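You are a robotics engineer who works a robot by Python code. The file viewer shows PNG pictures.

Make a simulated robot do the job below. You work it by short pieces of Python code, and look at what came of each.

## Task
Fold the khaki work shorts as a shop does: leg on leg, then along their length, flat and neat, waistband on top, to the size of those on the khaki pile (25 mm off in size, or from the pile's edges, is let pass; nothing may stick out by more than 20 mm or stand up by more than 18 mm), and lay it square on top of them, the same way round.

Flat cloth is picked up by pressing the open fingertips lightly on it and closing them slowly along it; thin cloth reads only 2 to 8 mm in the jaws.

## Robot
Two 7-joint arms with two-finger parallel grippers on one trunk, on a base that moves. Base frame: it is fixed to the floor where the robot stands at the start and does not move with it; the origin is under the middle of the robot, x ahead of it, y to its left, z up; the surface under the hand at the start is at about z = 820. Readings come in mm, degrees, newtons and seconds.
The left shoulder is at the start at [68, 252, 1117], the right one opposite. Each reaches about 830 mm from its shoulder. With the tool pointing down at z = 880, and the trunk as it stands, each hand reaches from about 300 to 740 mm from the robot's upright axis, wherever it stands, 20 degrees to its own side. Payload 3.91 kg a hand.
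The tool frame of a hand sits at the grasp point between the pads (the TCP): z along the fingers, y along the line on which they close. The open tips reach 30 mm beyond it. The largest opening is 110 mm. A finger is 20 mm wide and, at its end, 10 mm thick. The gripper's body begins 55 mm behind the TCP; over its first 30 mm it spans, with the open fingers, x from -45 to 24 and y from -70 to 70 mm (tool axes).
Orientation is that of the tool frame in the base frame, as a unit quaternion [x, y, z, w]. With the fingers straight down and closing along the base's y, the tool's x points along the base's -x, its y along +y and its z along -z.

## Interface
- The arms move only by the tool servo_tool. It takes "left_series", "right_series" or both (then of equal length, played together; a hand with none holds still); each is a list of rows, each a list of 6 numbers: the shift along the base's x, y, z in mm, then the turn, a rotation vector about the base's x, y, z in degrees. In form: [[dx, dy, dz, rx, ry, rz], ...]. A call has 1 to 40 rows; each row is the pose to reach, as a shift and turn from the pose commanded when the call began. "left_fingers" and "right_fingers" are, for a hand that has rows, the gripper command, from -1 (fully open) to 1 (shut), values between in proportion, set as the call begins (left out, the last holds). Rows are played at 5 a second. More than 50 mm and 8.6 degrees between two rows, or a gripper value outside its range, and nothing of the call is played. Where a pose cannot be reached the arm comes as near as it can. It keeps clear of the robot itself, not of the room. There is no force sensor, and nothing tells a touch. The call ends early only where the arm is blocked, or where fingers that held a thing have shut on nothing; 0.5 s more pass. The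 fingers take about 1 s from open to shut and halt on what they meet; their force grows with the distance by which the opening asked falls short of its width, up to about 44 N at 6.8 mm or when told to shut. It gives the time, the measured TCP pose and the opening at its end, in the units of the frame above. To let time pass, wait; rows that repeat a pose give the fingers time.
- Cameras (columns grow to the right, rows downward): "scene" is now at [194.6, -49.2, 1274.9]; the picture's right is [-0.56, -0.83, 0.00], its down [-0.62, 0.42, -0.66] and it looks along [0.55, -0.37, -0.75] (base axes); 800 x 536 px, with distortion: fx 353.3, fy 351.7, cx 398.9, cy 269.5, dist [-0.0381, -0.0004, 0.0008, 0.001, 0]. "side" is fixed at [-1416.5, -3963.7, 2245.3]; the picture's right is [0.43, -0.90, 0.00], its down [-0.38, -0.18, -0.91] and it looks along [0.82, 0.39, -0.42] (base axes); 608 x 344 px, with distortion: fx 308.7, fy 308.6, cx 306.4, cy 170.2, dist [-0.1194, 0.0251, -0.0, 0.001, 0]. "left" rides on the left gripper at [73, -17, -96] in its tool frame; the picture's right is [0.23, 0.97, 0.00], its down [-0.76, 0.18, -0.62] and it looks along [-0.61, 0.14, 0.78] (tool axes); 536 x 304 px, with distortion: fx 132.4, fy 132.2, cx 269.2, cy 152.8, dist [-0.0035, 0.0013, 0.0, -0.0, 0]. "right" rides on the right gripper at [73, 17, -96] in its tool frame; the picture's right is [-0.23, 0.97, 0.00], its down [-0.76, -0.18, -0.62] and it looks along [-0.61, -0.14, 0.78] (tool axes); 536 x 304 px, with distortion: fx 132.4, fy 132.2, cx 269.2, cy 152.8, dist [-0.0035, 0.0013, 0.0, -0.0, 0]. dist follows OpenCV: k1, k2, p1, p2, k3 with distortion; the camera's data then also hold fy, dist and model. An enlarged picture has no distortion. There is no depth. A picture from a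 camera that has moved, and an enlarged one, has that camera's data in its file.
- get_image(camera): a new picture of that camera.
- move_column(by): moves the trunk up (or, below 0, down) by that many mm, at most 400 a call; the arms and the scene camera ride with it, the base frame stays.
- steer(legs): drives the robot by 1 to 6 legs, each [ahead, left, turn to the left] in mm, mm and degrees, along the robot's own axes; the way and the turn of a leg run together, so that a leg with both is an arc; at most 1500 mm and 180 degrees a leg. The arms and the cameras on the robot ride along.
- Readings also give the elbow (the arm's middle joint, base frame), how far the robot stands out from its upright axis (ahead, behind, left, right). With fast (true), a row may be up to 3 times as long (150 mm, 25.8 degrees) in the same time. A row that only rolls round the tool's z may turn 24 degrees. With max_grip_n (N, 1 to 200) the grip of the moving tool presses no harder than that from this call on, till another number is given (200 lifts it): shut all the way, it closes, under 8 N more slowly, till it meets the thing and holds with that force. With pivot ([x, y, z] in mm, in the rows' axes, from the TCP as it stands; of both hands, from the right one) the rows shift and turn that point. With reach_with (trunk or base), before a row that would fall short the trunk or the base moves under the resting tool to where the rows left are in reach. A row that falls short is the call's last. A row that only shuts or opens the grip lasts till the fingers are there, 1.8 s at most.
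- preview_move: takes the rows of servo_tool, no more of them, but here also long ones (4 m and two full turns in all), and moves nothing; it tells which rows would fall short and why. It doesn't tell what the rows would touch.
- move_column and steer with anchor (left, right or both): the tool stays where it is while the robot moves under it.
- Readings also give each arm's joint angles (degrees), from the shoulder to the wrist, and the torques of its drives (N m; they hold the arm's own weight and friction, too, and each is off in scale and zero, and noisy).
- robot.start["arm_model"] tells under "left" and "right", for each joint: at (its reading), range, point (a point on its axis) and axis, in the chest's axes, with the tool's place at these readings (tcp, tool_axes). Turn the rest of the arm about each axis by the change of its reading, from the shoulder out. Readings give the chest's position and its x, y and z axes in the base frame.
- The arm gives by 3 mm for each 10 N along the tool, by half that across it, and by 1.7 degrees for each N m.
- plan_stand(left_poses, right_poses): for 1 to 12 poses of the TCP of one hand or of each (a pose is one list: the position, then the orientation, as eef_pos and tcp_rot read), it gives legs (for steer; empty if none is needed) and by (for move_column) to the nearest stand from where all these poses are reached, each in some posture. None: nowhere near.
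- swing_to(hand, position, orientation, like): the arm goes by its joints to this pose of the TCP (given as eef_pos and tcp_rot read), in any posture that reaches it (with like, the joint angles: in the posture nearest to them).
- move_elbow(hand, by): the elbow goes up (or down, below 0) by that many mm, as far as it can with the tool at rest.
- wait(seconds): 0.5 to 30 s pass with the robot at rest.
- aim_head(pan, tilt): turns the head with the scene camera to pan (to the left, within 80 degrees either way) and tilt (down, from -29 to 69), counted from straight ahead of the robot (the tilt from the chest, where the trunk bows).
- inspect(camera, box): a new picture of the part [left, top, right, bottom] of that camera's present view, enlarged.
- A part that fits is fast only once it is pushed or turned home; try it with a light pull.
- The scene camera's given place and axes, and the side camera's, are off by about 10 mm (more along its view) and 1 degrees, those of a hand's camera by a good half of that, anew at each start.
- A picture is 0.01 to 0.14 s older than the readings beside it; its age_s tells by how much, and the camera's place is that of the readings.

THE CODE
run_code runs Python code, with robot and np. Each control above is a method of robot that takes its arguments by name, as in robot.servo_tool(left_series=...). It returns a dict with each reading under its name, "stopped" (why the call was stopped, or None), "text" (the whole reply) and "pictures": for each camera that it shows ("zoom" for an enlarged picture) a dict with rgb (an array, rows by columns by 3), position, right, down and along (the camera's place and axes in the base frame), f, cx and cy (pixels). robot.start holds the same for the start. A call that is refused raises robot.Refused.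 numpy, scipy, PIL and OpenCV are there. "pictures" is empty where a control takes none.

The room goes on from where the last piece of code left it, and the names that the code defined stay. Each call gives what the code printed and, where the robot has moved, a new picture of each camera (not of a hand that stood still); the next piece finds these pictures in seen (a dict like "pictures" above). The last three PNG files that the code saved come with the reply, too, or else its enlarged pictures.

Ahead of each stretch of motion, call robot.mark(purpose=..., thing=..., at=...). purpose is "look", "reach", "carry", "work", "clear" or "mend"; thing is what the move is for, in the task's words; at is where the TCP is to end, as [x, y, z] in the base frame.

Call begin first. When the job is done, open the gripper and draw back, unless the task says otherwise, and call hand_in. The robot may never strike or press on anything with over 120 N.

Request:
begin()

```text
The code runs in /workdir/runs/start0.
time: 0.0
left_eef_pos: [431.1, 21.3, 1166.6]
left_tcp_rot: [0.002, 1.0, -0.001, 0.003]
left_width: 109.9
left_joint angles: [148.3, 15.3, -85.3, 91.1, -60.9, 101.0, -100.5]
left_joint torques: [16.27, 2.83, 6.53, -2.43, 0.22, 0.23, -0.01]
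left_elbow: [352.0, 311.0, 1283.1]
right_eef_pos: [314.6, -356.7, 1105.1]
right_tcp_rot: [0.0, 1.0, -0.001, 0.003]
right_width: 109.9
right_joint angles: [34.6, 112.2, 20.8, 131.0, 124.1, -94.0, 45.3]
right_joint torques: [7.32, 7.32, 9.06, -4.32, -0.02, 0.08, 0.02]
right_elbow: [80.8, -556.0, 1255.0]
trunk travel left (down, up): [-381.0, 133.0]
robot x, y, heading: [0.5, -2.2, 0.1]
stands out: [480.0, 300.0, 370.0, 640.0]
chest position: [50.2, 0.1, 1126.6]
chest axes: [[0.8791, 0.0, -0.4766], [0.0, 1.0, 0.0], [0.4766, 0.0, 0.8791]]
head pan, tilt: [-34.0, 48.8]
at 0 s; pictures: scene, right, left, side
```

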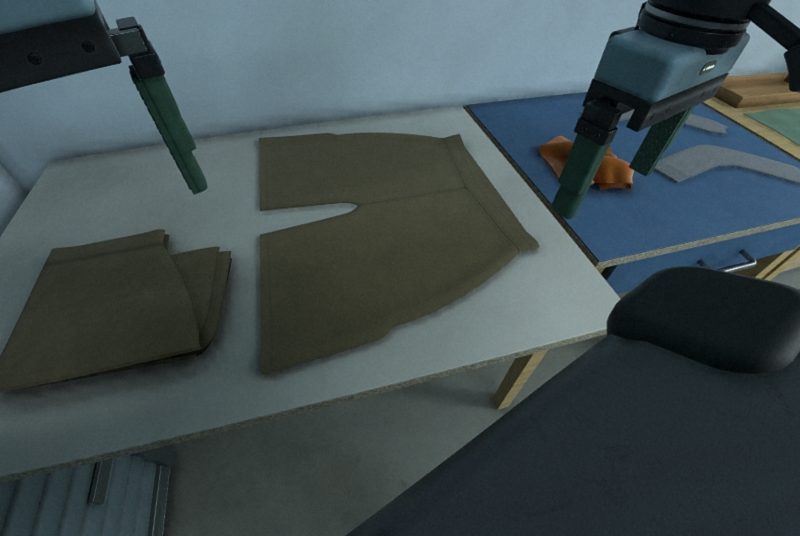

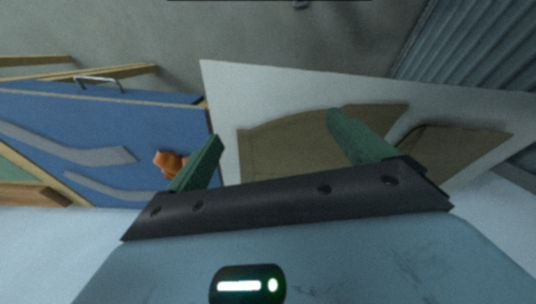

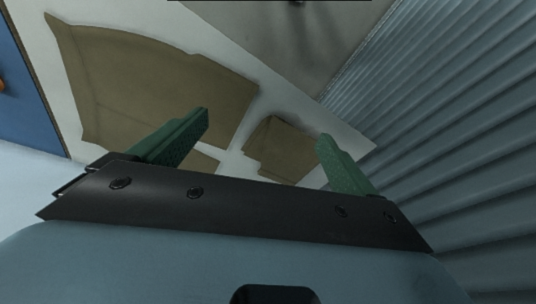

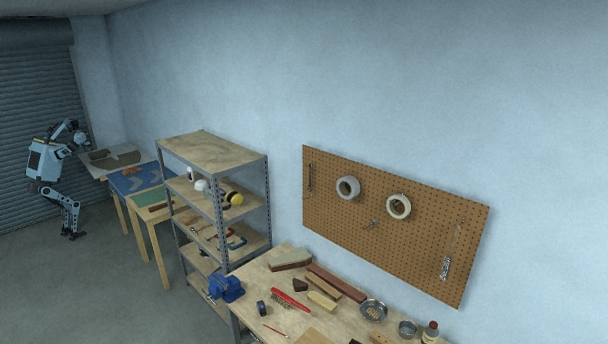

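```python
import numpy as np, cv2, json
from PIL import Image
print(robot.start.keys())
for k,v in robot.start['pictures'].items():
    print(k,{a:(b if a!='rgb' else b.shape) for a,b in v.items()})
print(robot.start['arm_model'])
r=robot.inspect(camera='scene',box=[0,200,270,420])
Image.fromarray(r['pictures']['zoom']['rgb']).save('a.png')
print({a:(b if a!='rgb' else b.shape) for a,b in r['pictures']['zoom'].items()})
r2=robot.inspect(camera='scene',box=[230,100,560,400])
Image.fromarray(r2['pictures']['zoom']['rgb']).save('b.png')
print({a:(b if a!='rgb' else b.shape) for a,b in r2['pictures']['zoom'].items()})
```

```text
dict_keys(['stopped', 'text', 'time', 'left_eef_pos', 'left_tcp_rot', 'left_width', 'left_joint angles', 'left_joint torques', 'left_elbow', 'right_eef_pos', 'right_tcp_rot', 'right_width', 'right_joint angles', 'right_joint torques', 'right_elbow', 'trunk travel left (down, up)', 'robot x, y, heading', 'stands out', 'chest position', 'chest axes', 'head pan, tilt', 'pictures', 'arm_model'])
scene {'position': array([ 194.6,  -49.2, 1274.9]), 'right': array([-0.5597, -0.8287,  0.    ]), 'down': array([-0.6235,  0.4211, -0.6587]), 'along': array([ 0.5459, -0.3687, -0.7524]), 'f': 353.3, 'cx': 398.9, 'cy': 269.5, 'fy': 351.7, 'dist': array([-0.0381, -0.0004,  0.0008,  0.001 ,  0.    ]), 'model': 'radial', 'age_s': 0.103, 'rgb': (536, 800, 3)}
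right {'position': array([ 241.6, -338.8, 1200.3]), 'right': array([0.227 , 0.9739, 0.0021]), 'down': array([ 0.7567, -0.1777,  0.6291]), 'along': array([ 0.6131, -0.1412, -0.7773]), 'f': 132.4, 'cx': 269.2, 'cy': 152.8, 'fy': 132.2, 'dist': array([-0.0035,  0.0013,  0.    , -0.    ,  0.    ]), 'model': 'radial', 'age_s': 0.079, 'rgb': (304, 536, 3)}
left {'position': array([ 357.4,    5.8, 1261.1]), 'right': array([-2.226e-01,  9.749e-01, -7.000e-04]), 'down': array([0.7578, 0.1736, 0.629 ]), 'along': array([ 0.6133,  0.1395, -0.7775]), 'f': 132.4, 'cx': 269.2, 'cy': 152.8, 'fy': 132.2, 'dist': array([-0.0035,  0.0013,  0.    , -0.    ,  0.    ]), 'model': 'radial', 'age_s': 0.109, 'rgb': (304, 536, 3)}
side {'position': array([-1416.5, -3963.7,  2245.3]), 'right': array([ 0.433 , -0.9014,  0.    ]), 'down': array([-0.3763, -0.1808, -0.9087]), 'along': array([ 0.8191,  0.3935, -0.4175]), 'f': 308.7, 'cx': 306.4, 'cy': 170.2, 'fy': 308.6, 'dist': array([-0.1194,  0.0251, -0.    ,  0.001 ,  0.    ]), 'model': 'radial', 'age_s': 0.08, 'rgb': (344, 608, 3)}
{'left': {'at': [148.29, 15.32, -85.3, 91.1, -60.87, 100.98, -100.47], 'range': [[-66.0, 170.0], [-23.0, 147.0], [-147.0, 147.0], [2.0, 144.0], [-164.0, 164.0], [-115.0, 115.0], [-172.0, 172.0]], 'point': [[20.0, 182.0, 0.0], [20.0, 252.0, 0.0], [70.6, 278.4, 81.9], [190.8, 311.1, 281.1], [211.8, 223.5, 330.5], [224.1, 21.7, 383.0], [250.7, 21.6, 334.9]], 'axis': [[0.0, -1.0, 0.0], [-0.8507, 0.0, 0.5256], [-0.5069, -0.2642, -0.8205], [0.8593, -0.079, -0.5054], [-0.0589, 0.9661, -0.2513], [0.8621, 0.1762, 0.4751], [-0.4828, 0.0011, 0.8757]], 'slides': [False, False, False, False, False, False, False], 'tcp': [315.8, 21.5, 216.6], 'tool_axes': [[-0.8757, 0.0057, -0.4828], [0.0055, 1.0, 0.0018], [0.4828, -0.0011, -0.8757]]},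 'right': {'at': [34.58, 112.24, 20.82, 131.03, 124.07, -94.05, 45.34], 'range': [[-66.0, 170.0], [-23.0, 147.0], [-147.0, 147.0], [2.0, 144.0], [-164.0, 164.0], [-115.0, 115.0], [-172.0, 172.0]], 'point': [[20.0, -182.0, 0.0], [20.0, -252.0, 0.0], [-1.4, -344.4, 31.1], [-34.0, -556.0, 127.7], [29.7, -504.6, 189.9], [151.0, -356.5, 273.4], [177.6, -356.5, 225.3]], 'axis': [[0.0, -1.0, 0.0], [-0.8233, 0.0, -0.5675], [-0.2148, -0.9256, 0.3116], [-0.7837, 0.3538, 0.5106], [0.5807, 0.7091, 0.3999], [0.6218, -0.7034, 0.3445], [0.4833, -0.0015, -0.8754]], 'slides': [False, False, False, False, False, False, False], 'tcp': [242.8, -356.7, 107.1], 'tool_axes': [[-0.8754, 0.0008, -0.4833], [0.0014, 1.0, -0.0009], [0.4833, -0.0015, -0.8754]]}}
{'position': array([ 194.6,  -49.2, 1274.9]), 'right': array([-0.5597, -0.8287,  0.    ]), 'down': array([-0.6235,  0.4211, -0.6587]), 'along': array([ 0.5459, -0.3687, -0.7524]), 'f': 804.2, 'cx': 1017.3, 'cy': 170.0, 'age_s': 0.103, 'rgb': (538, 800, 3)}
{'position': array([ 194.6,  -49.2, 1274.9]), 'right': array([-0.5597, -0.8287,  0.    ]), 'down': array([-0.6235,  0.4211, -0.6587]), 'along': array([ 0.5459, -0.3687, -0.7524]), 'f': 619.1, 'cx': 407.6, 'cy': 304.5, 'age_s': 0.103, 'rgb': (538, 800, 3)}
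at 0 s; pictures: a.png, b.png
```

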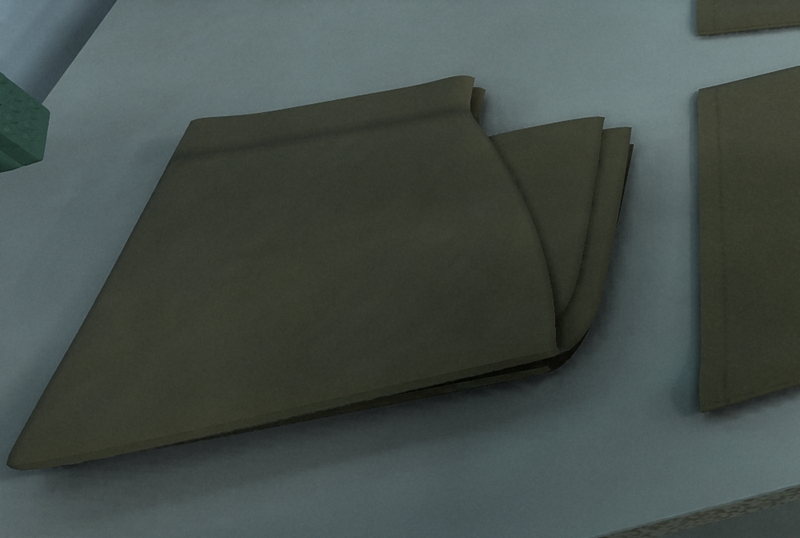

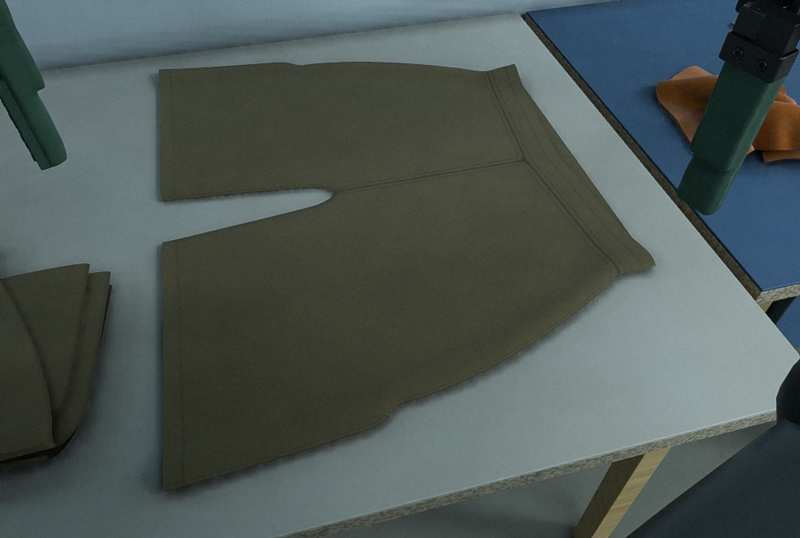

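```python
def proj(cam,P):
    P=np.asarray(P,float); d=P-cam['position']
    x=d@cam['right']; y=d@cam['down']; z=d@cam['along']
    z=np.where(z<1,np.nan,z)
    u=x/z; v=y/z
    if 'dist' in cam:
        k1,k2,p1,p2,k3=cam['dist']; r2=u*u+v*v
        g=1+k1*r2+k2*r2**2+k3*r2**3
        u,v=u*g+2*p1*u*v+p2*(r2+2*u*u), v*g+p1*(r2+2*v*v)+2*p2*u*v
    return np.stack([cam['cx']+cam['f']*u, cam['cy']+cam.get('fy',cam['f'])*v],-1)
def ray(cam,px):
    px=np.array(px,float).reshape(-1,1,2)
    K=np.array([[cam['f'],0,cam['cx']],[0,cam.get('fy',cam['f']),cam['cy']],[0,0,1]])
    n=cv2.undistortPoints(px,K,np.array(cam.get('dist',np.zeros(5)),float)).reshape(-1,2)
    return n[:,:1]*cam['right']+n[:,1:]*cam['down']+cam['along']
def back(cam,px,z=820):
    d=ray(cam,px); t=(z-cam['position'][2])/d[:,2]
    return cam['position']+d*t[:,None]
def top(cam,z=820,xr=(200,1000),yr=(-600,500),s=1.0,grid=True,gain=1.6):
    xs=np.arange(xr[1],xr[0],-1/s); ys=np.arange(yr[1],yr[0],-1/s)
    X,Y=np.meshgrid(xs,ys,indexing='ij')
    uv=proj(cam,np.stack([X,Y,np.full_like(X,z)],-1))
    uv=np.nan_to_num(uv,nan=-10).astype(np.float32)
    im=cv2.remap(cam['rgb'],uv[...,0],uv[...,1],cv2.INTER_CUBIC)
    im=np.clip(im.astype(float)*gain,0,255).astype(np.uint8)
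    if grid:
        o=im.copy()
        for x in range(int(np.ceil(xr[0]/50))*50,xr[1]+1,50):
            r=int(round((xr[1]-x)*s)); cv2.line(o,(0,r),(im.shape[1],r),(255,255,0),1)
        for y in range(int(np.ceil(yr[0]/50))*50,yr[1]+1,50):
            c=int(round((yr[1]-y)*s)); cv2.line(o,(c,0),(c,im.shape[0]),(255,255,0),1)
        im=cv2.addWeighted(im,.8,o,.2,0)
        for x in range(int(np.ceil(xr[0]/100))*100,xr[1]+1,100):
            r=int(round((xr[1]-x)*s)); cv2.putText(im,str(x),(0,r),0,.4,(255,0,0),1)
        for y in range(int(np.ceil(yr[0]/100))*100,yr[1]+1,100):
            c=int(round((yr[1]-y)*s)); cv2.putText(im,str(y),(c,12),0,.4,(255,0,0),1)
    return im
def save(im,n): Image.fromarray(im).save(n)
P0=robot.start['pictures']
save(top(P0['scene']),'a.png'); save(top(P0['left']),'b.png'); save(top(P0['right']),'c.png')
```

```text
at 0 s; pictures: a.png, b.png, c.png
```

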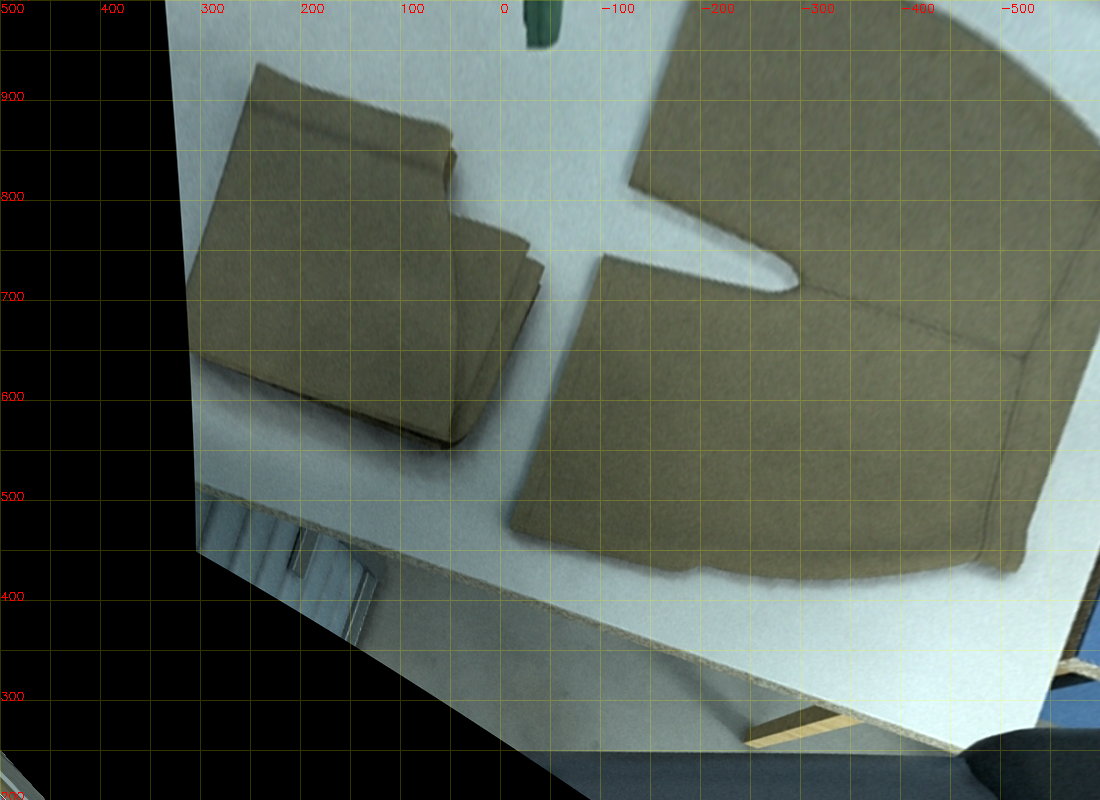

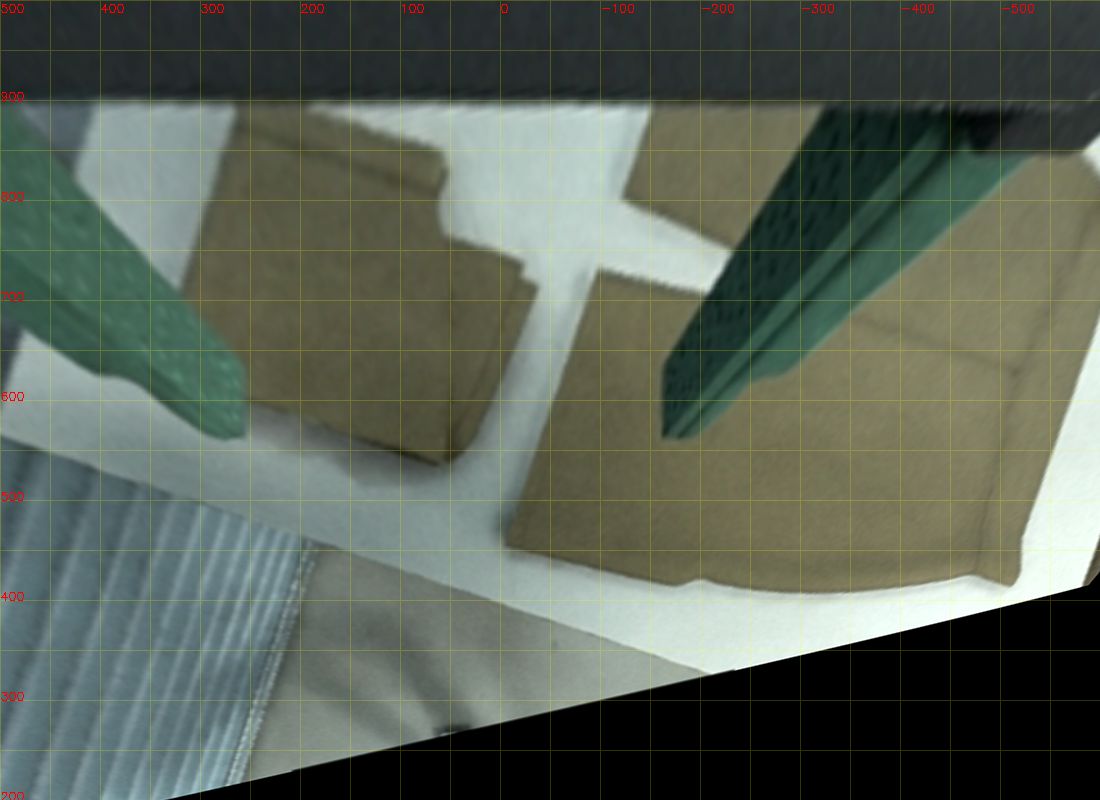

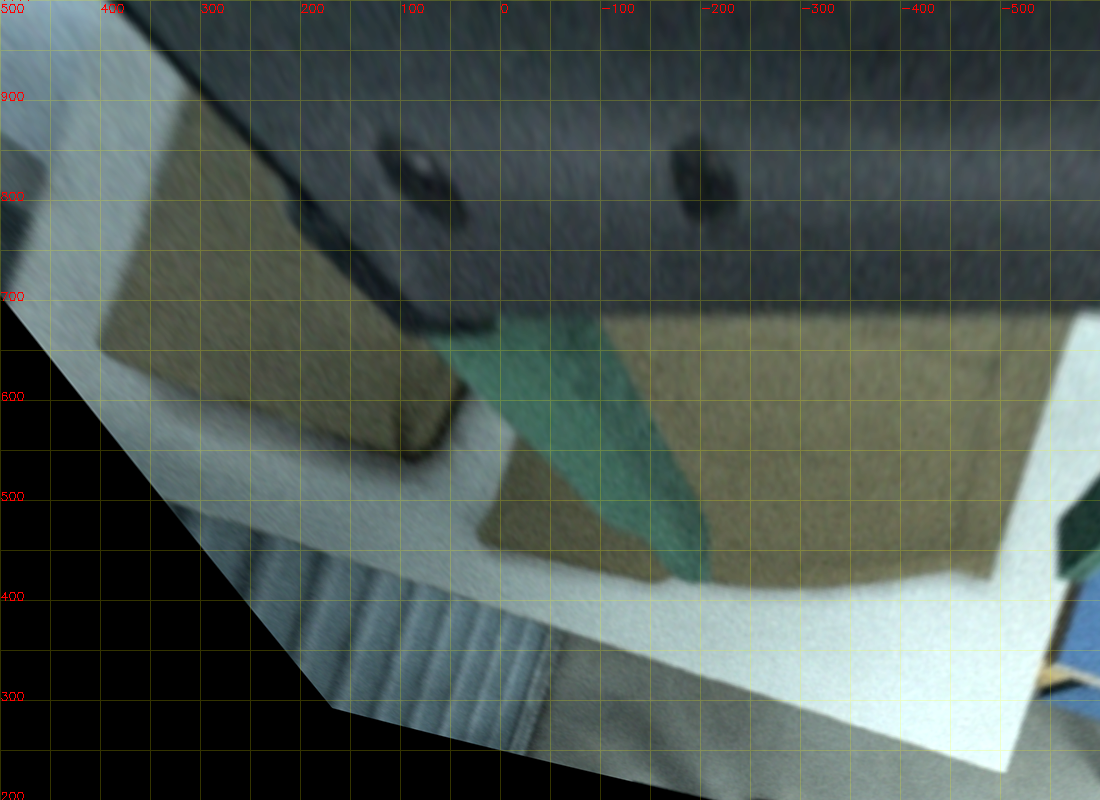

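```python
save(top(P0['scene'],xr=(150,1350),yr=(-900,500),s=0.85),'a.png')
r=robot.inspect(camera='scene',box=[130,215,260,375])
save(np.clip(r['pictures']['zoom']['rgb']*2.0,0,255).astype(np.uint8),'b.png')
r=robot.inspect(camera='side',box=[0,100,200,260])
save(np.clip(r['pictures']['zoom']['rgb']*1.4,0,255).astype(np.uint8),'c.png')
```

```text
at 0 s; pictures: a.png, b.png, c.png
```

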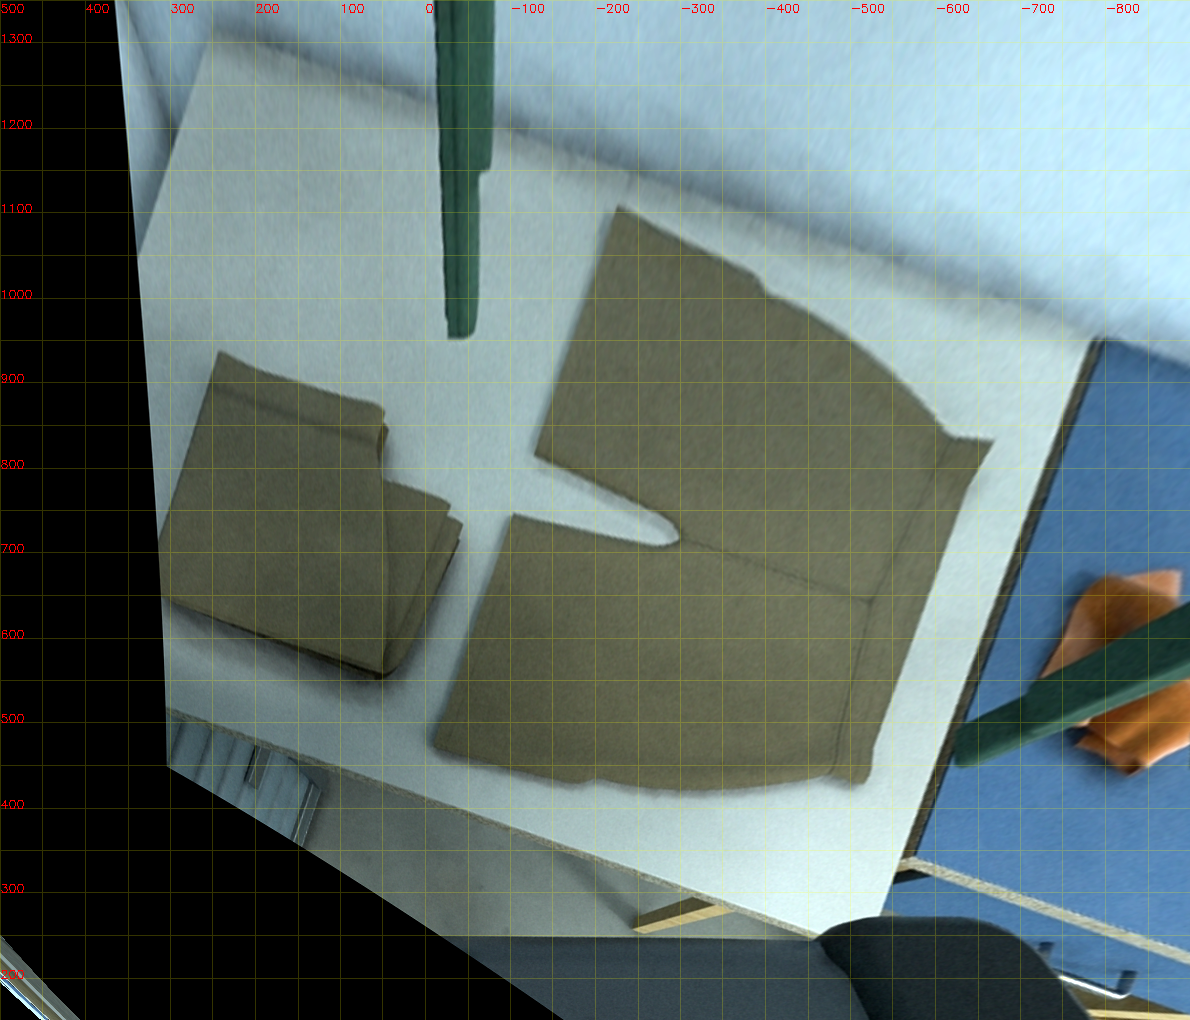

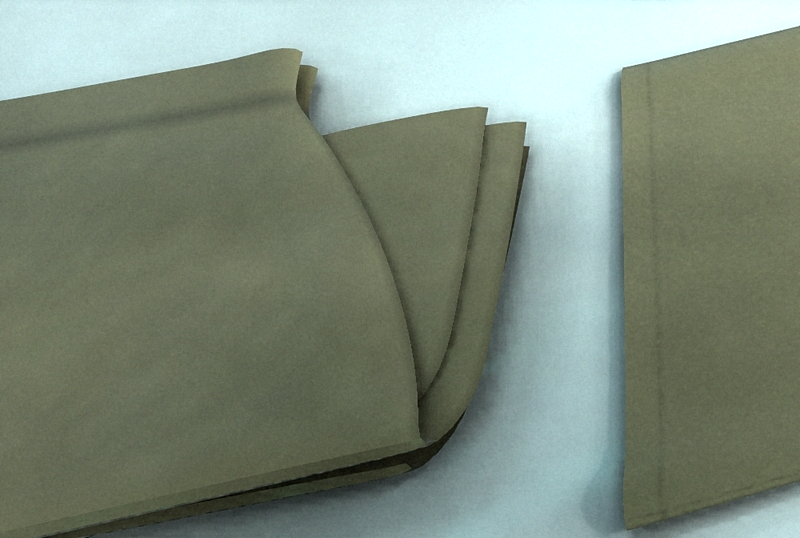

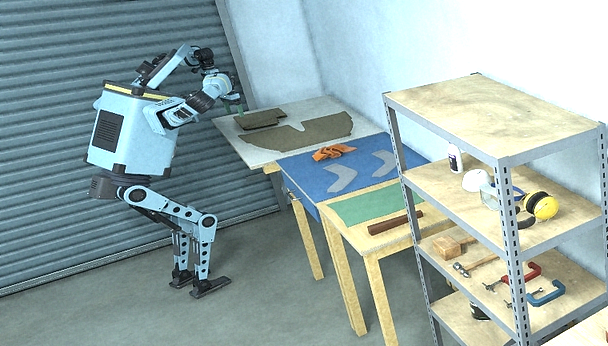

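```python
def zoom(cam,box,name,gain=2.0):
    r=robot.inspect(camera=cam,box=box); z=r['pictures']['zoom']
    save(np.clip(z['rgb']*float(gain),0,255).astype(np.uint8),name); return z
z1=zoom('scene',[240,310,400,400],'a.png')
z2=zoom('scene',[450,200,570,290],'b.png')
z3=zoom('scene',[0,320,220,410],'c.png')
```

```text
at 0 s; pictures: a.png, b.png, c.png
```

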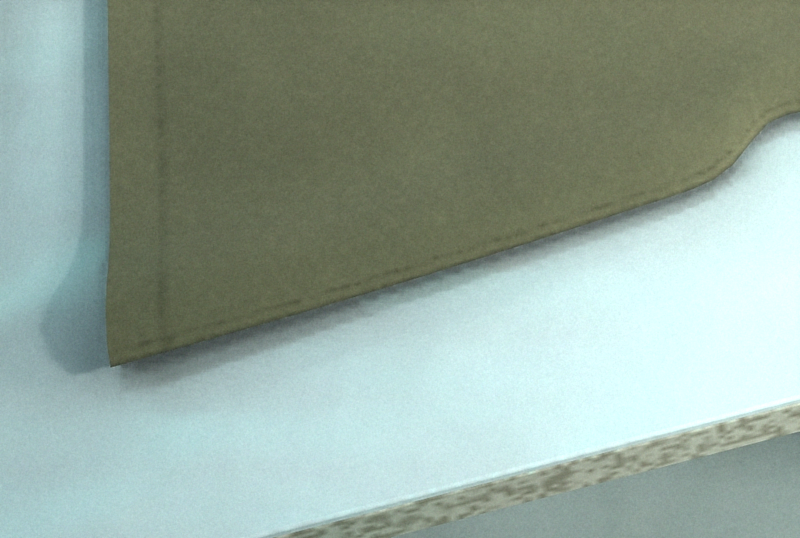

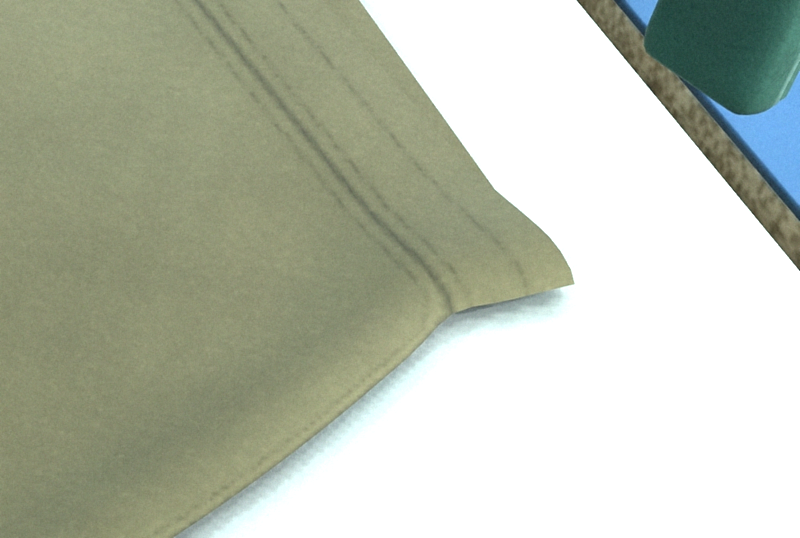

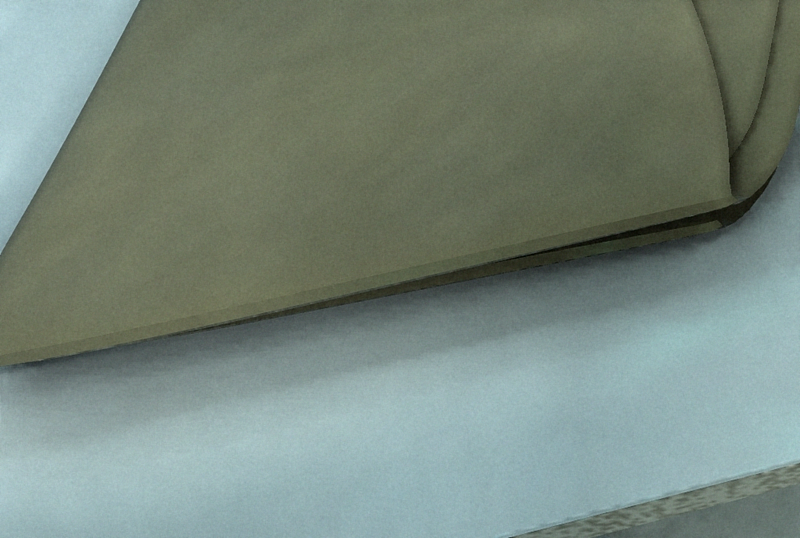

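```python
z1=zoom('left',[200,70,290,160],'a.png',1.7)
z2=zoom('right',[370,85,520,185],'b.png',1.7)
z3=zoom('scene',[245,185,375,255],'c.png',1.7)
```

```text
at 0 s; pictures: a.png, b.png, c.png
```

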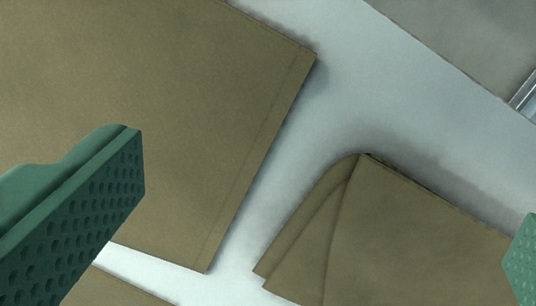

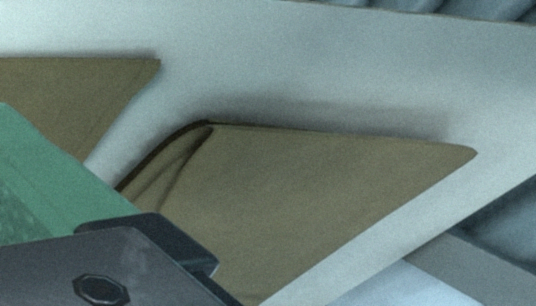

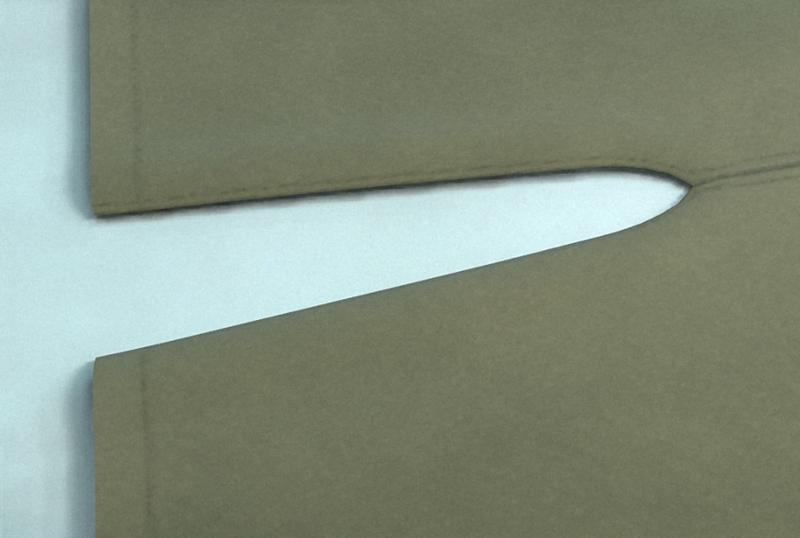

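```python
from scipy.spatial.transform import Rotation as Rot
TH=np.radians(-19.2)
U=np.array([np.cos(TH),np.sin(TH),0]); V=np.array([-np.sin(TH),np.cos(TH),0]); Z=np.array([0,0,1.])
def T2B(u,v,z): return u*U+v*V+z*Z
def B2T(p): p=np.asarray(p,float); return np.stack([p@U,p@V,p@Z],-1)
Rdown=Rot.from_quat([0,1,0,0])
def ori(yaw=0,tilt=0,roll=0):
    # yaw about z relative to the table frame, tilt = fingers pointing to +u (deg), roll = fingers pointing to +v
    return Rot.from_rotvec(Z*TH)*Rot.from_rotvec([0,-np.radians(tilt),0])*Rot.from_rotvec([np.radians(roll),0,0])*Rot.from_rotvec(Z*np.radians(yaw))*Rdown
def pose(u,v,z,**k): return [*map(float,T2B(u,v,z)),*map(float,ori(**k).as_quat())]
print(ori(tilt=30).as_matrix())
for tilt in (0,15,30,45):
    r=robot.plan_stand(left_poses=[pose(1085,120,850,tilt=tilt)],right_poses=[pose(975,-320,850,tilt=tilt)])
    print(tilt,r['text'])
r=robot.plan_stand(left_poses=[pose(1085,120,850,tilt=30),pose(470,120,860,tilt=0)],right_poses=[pose(975,-320,850,tilt=0),pose(580,-320,860)])
print(r['text'])
```

```text
[[-0.81785393  0.32886665  0.47218819]
 [ 0.28480687  0.94437637 -0.16443332]
 [-0.5         0.         -0.8660254 ]]
0 legs: None
by: None
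15 legs: None
by: None
30 legs: [[300.0, -75.0, 0.0], [0.0, 0.0, -30.0]]
by: 0.0
45 legs: [[300.0, -150.0, 0.0], [0.0, 0.0, -15.0]]
by: 0.0
legs: None
by: None
at 0 s; pictures: scene, side
```

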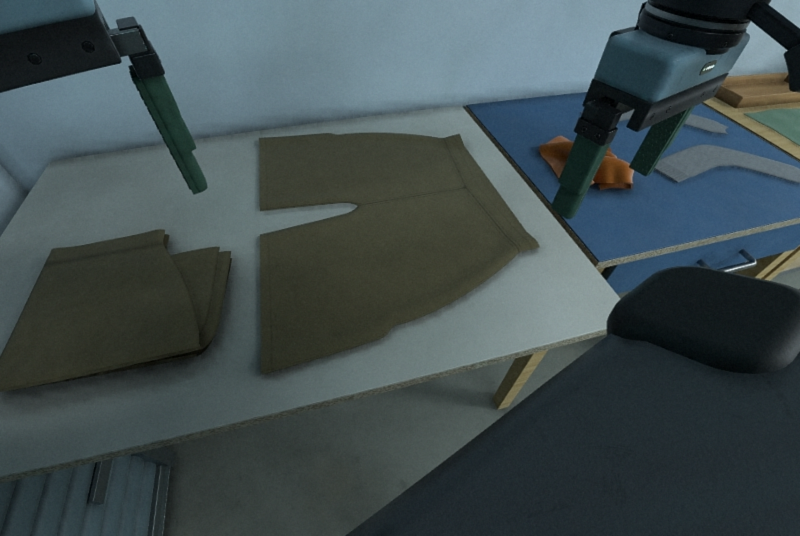

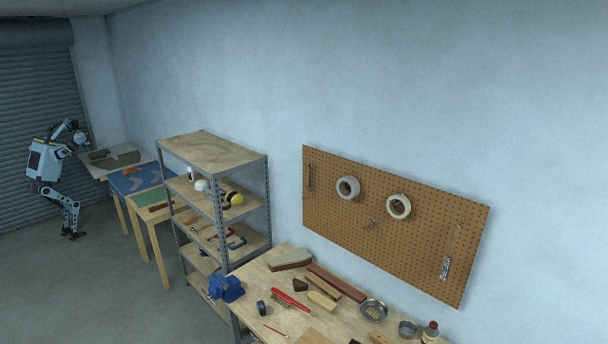

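```python
AM=robot.start['arm_model']
from scipy.optimize import least_squares
def fk(side,q):
    m=AM[side]; R=np.eye(3); t=np.zeros(3); pts=[]
    for i in range(7):
        a=np.array(m['axis'][i]); a=a/np.linalg.norm(a); p=np.array(m['point'][i])
        pts.append(R@p+t)
        Ri=Rot.from_rotvec(a*np.radians(q[i]-m['at'][i])).as_matrix()
        t=R@(p-Ri@p)+t; R=R@Ri
    return R@np.array(m['tcp'])+t, R@np.array(m['tool_axes']).T, np.array(pts)
st=robot.start
Cp=np.array(st['chest position']); CR=np.array(st['chest axes']).T
for s in ('left','right'):
    p,R,pts=fk(s,st[s+'_joint angles']); print(CR@p+Cp, (pts@CR.T+Cp).round(0)); print((CR@R).round(2))
    print(np.linalg.norm(pts[3]-pts[1]),np.linalg.norm(pts[5]-pts[3]),np.linalg.norm(p-pts[5]))
z=zoom('side',[10,110,130,250],'a.png',1.5)
im=np.clip(z['rgb']*1.5,0,255).astype(np.uint8).copy()
for x in (-200,-100,0,100,200,300):
    a=proj(z,[[x,-100,0],[x,-100,1200]]).astype(int); cv2.line(im,tuple(a[0]),tuple(a[1]),(255,0,0) if x==0 else (255,255,0),1)
for h in (0,200,400,600,820,1000):
    a=proj(z,[[-200,-100,h],[300,-100,h]]).astype(int); cv2.line(im,tuple(a[0]),tuple(a[1]),(255,255,0),1)
for s in ('left','right'):
    for k in ('_eef_pos','_elbow'):
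        a=proj(z,st[s+k]).astype(int); cv2.circle(im,tuple(a),3,(255,0,255),-1)
save(cv2.resize(im,None,fx=2,fy=2,interpolation=cv2.INTER_CUBIC),'b.png')
```

```text
[ 431.05737448   21.56393555 1166.52670219] [[  68.  182. 1117.]
 [  68.  252. 1117.]
 [ 151.  278. 1165.]
 [ 352.  311. 1283.]
 [ 394.  223. 1316.]
 [ 430.   22. 1357.]
 [ 430.   22. 1302.]]
[[-1.    0.01  0.01]
 [ 0.01  1.   -0.  ]
 [-0.01 -0.   -1.  ]]
334.1895569882459 308.61765955128436 189.99444728510127
[ 314.84344348 -356.483541   1105.05553795] [[  68. -182. 1117.]
 [  68. -252. 1117.]
 [  64. -344. 1155.]
 [  81. -556. 1255.]
 [ 167. -505. 1279.]
 [ 313. -357. 1295.]
 [ 314. -357. 1240.]]
[[-1.    0.    0.01]
 [ 0.    1.    0.  ]
 [-0.01  0.   -1.  ]]
334.124663513579 308.6320450472701 189.95517890837075
at 0 s; pictures: a.png, b.png
```

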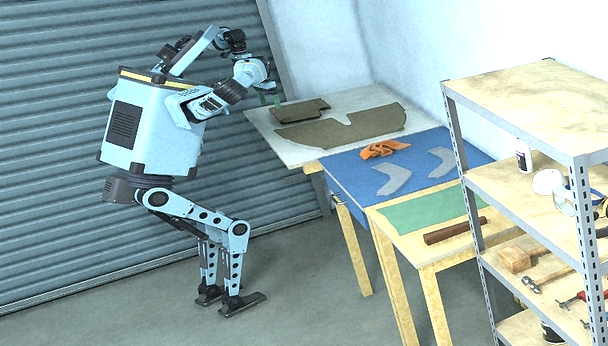

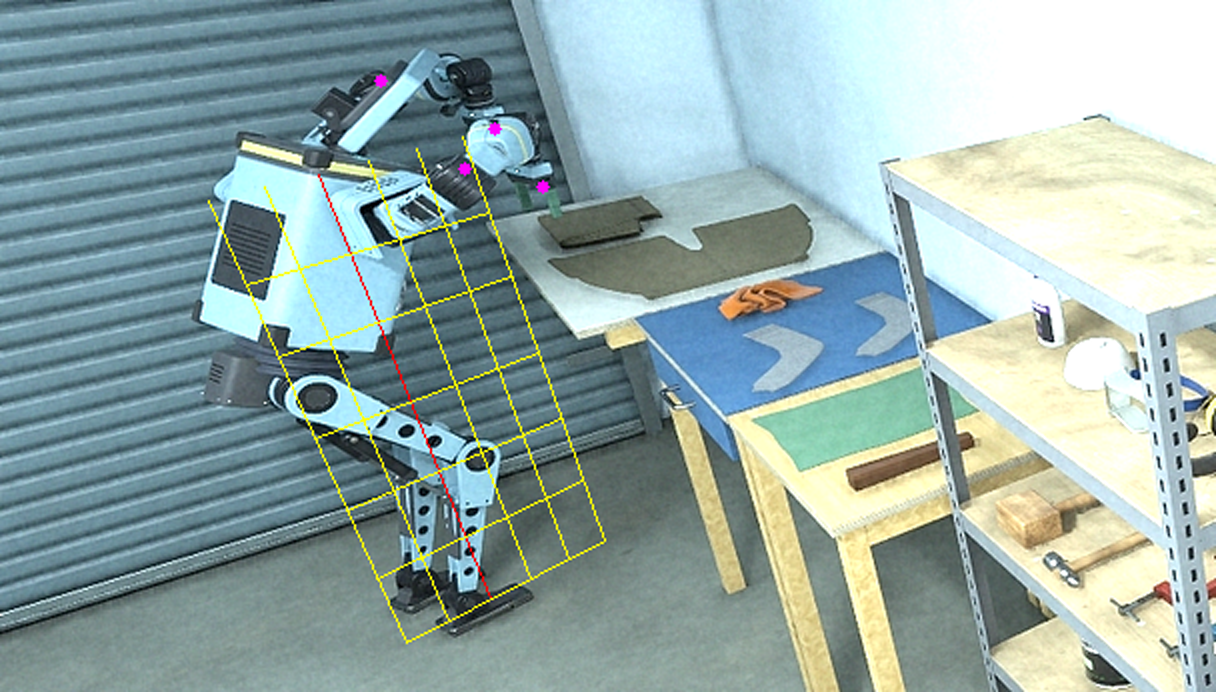

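```python
def tiles(cam,boxes):
    return [robot.inspect(camera=cam,box=list(map(int,b)))['pictures']['zoom'] for b in boxes]
def gridboxes(l,t,r,b,nx,ny):
    xs=np.linspace(l,r,nx+1); ys=np.linspace(t,b,ny+1)
    return [[xs[i],ys[j],xs[i+1],ys[j+1]] for i in range(nx) for j in range(ny)]
def ttop(cams,z=820,ur=(340,1180),vr=(-450,620),s=1.0,grid=True,gain=1.7,step=50):
    if isinstance(cams,dict): cams=[cams]
    us=ur[1]-np.arange(int((ur[1]-ur[0])*s))/s; vs=vr[1]-np.arange(int((vr[1]-vr[0])*s))/s
    A,B=np.meshgrid(us,vs,indexing='ij'); P=A[...,None]*U+B[...,None]*V+z*Z
    im=np.zeros(A.shape+(3,),np.uint8)
    for c in cams:
        uv=np.nan_to_num(proj(c,P),nan=-10).astype(np.float32); h,w=c['rgb'].shape[:2]
        m=(uv[...,0]>=0)&(uv[...,0]<=w-1)&(uv[...,1]>=0)&(uv[...,1]<=h-1)
        o=cv2.remap(c['rgb'],uv[...,0],uv[...,1],cv2.INTER_CUBIC,borderMode=cv2.BORDER_REPLICATE); im[m]=o[m]
    im=np.clip(im.astype(float)*gain,0,255).astype(np.uint8)
    if grid:
        o=im.copy()
        for x in range(int(np.ceil(ur[0]/step))*step,ur[1]+1,step):
            r=int(round((ur[1]-x)*s)); cv2.line(o,(0,r),(im.shape[1],r),(255,255,0),1)
        for y in range(int(np.ceil(vr[0]/step))*step,vr[1]+1,step):
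            c=int(round((vr[1]-y)*s)); cv2.line(o,(c,0),(c,im.shape[0]),(255,255,0),1)
        im=cv2.addWeighted(im,.82,o,.18,0)
        for x in range(int(np.ceil(ur[0]/step/2))*step*2,ur[1]+1,step*2):
            r=int(round((ur[1]-x)*s)); cv2.putText(im,str(x),(0,r),0,.4,(255,0,0),1)
        for y in range(int(np.ceil(vr[0]/step/2))*step*2,vr[1]+1,step*2):
            c=int(round((vr[1]-y)*s)); cv2.putText(im,str(y),(c,12),0,.4,(255,0,0),1)
    return im
H0={}
H0['scene']=[P0['scene']]+tiles('scene',gridboxes(0,90,660,480,4,3))
H0['left']=[P0['left']]+tiles('left',gridboxes(0,0,400,200,3,3))
H0['right']=[P0['right']]+tiles('right',gridboxes(190,50,536,200,3,2))
for k,n in zip(H0,'abc'): save(ttop(H0[k],ur=(340,1200),vr=(-450,720)),n+'.png')
```

```text
at 0 s; pictures: a.png, b.png, c.png
```

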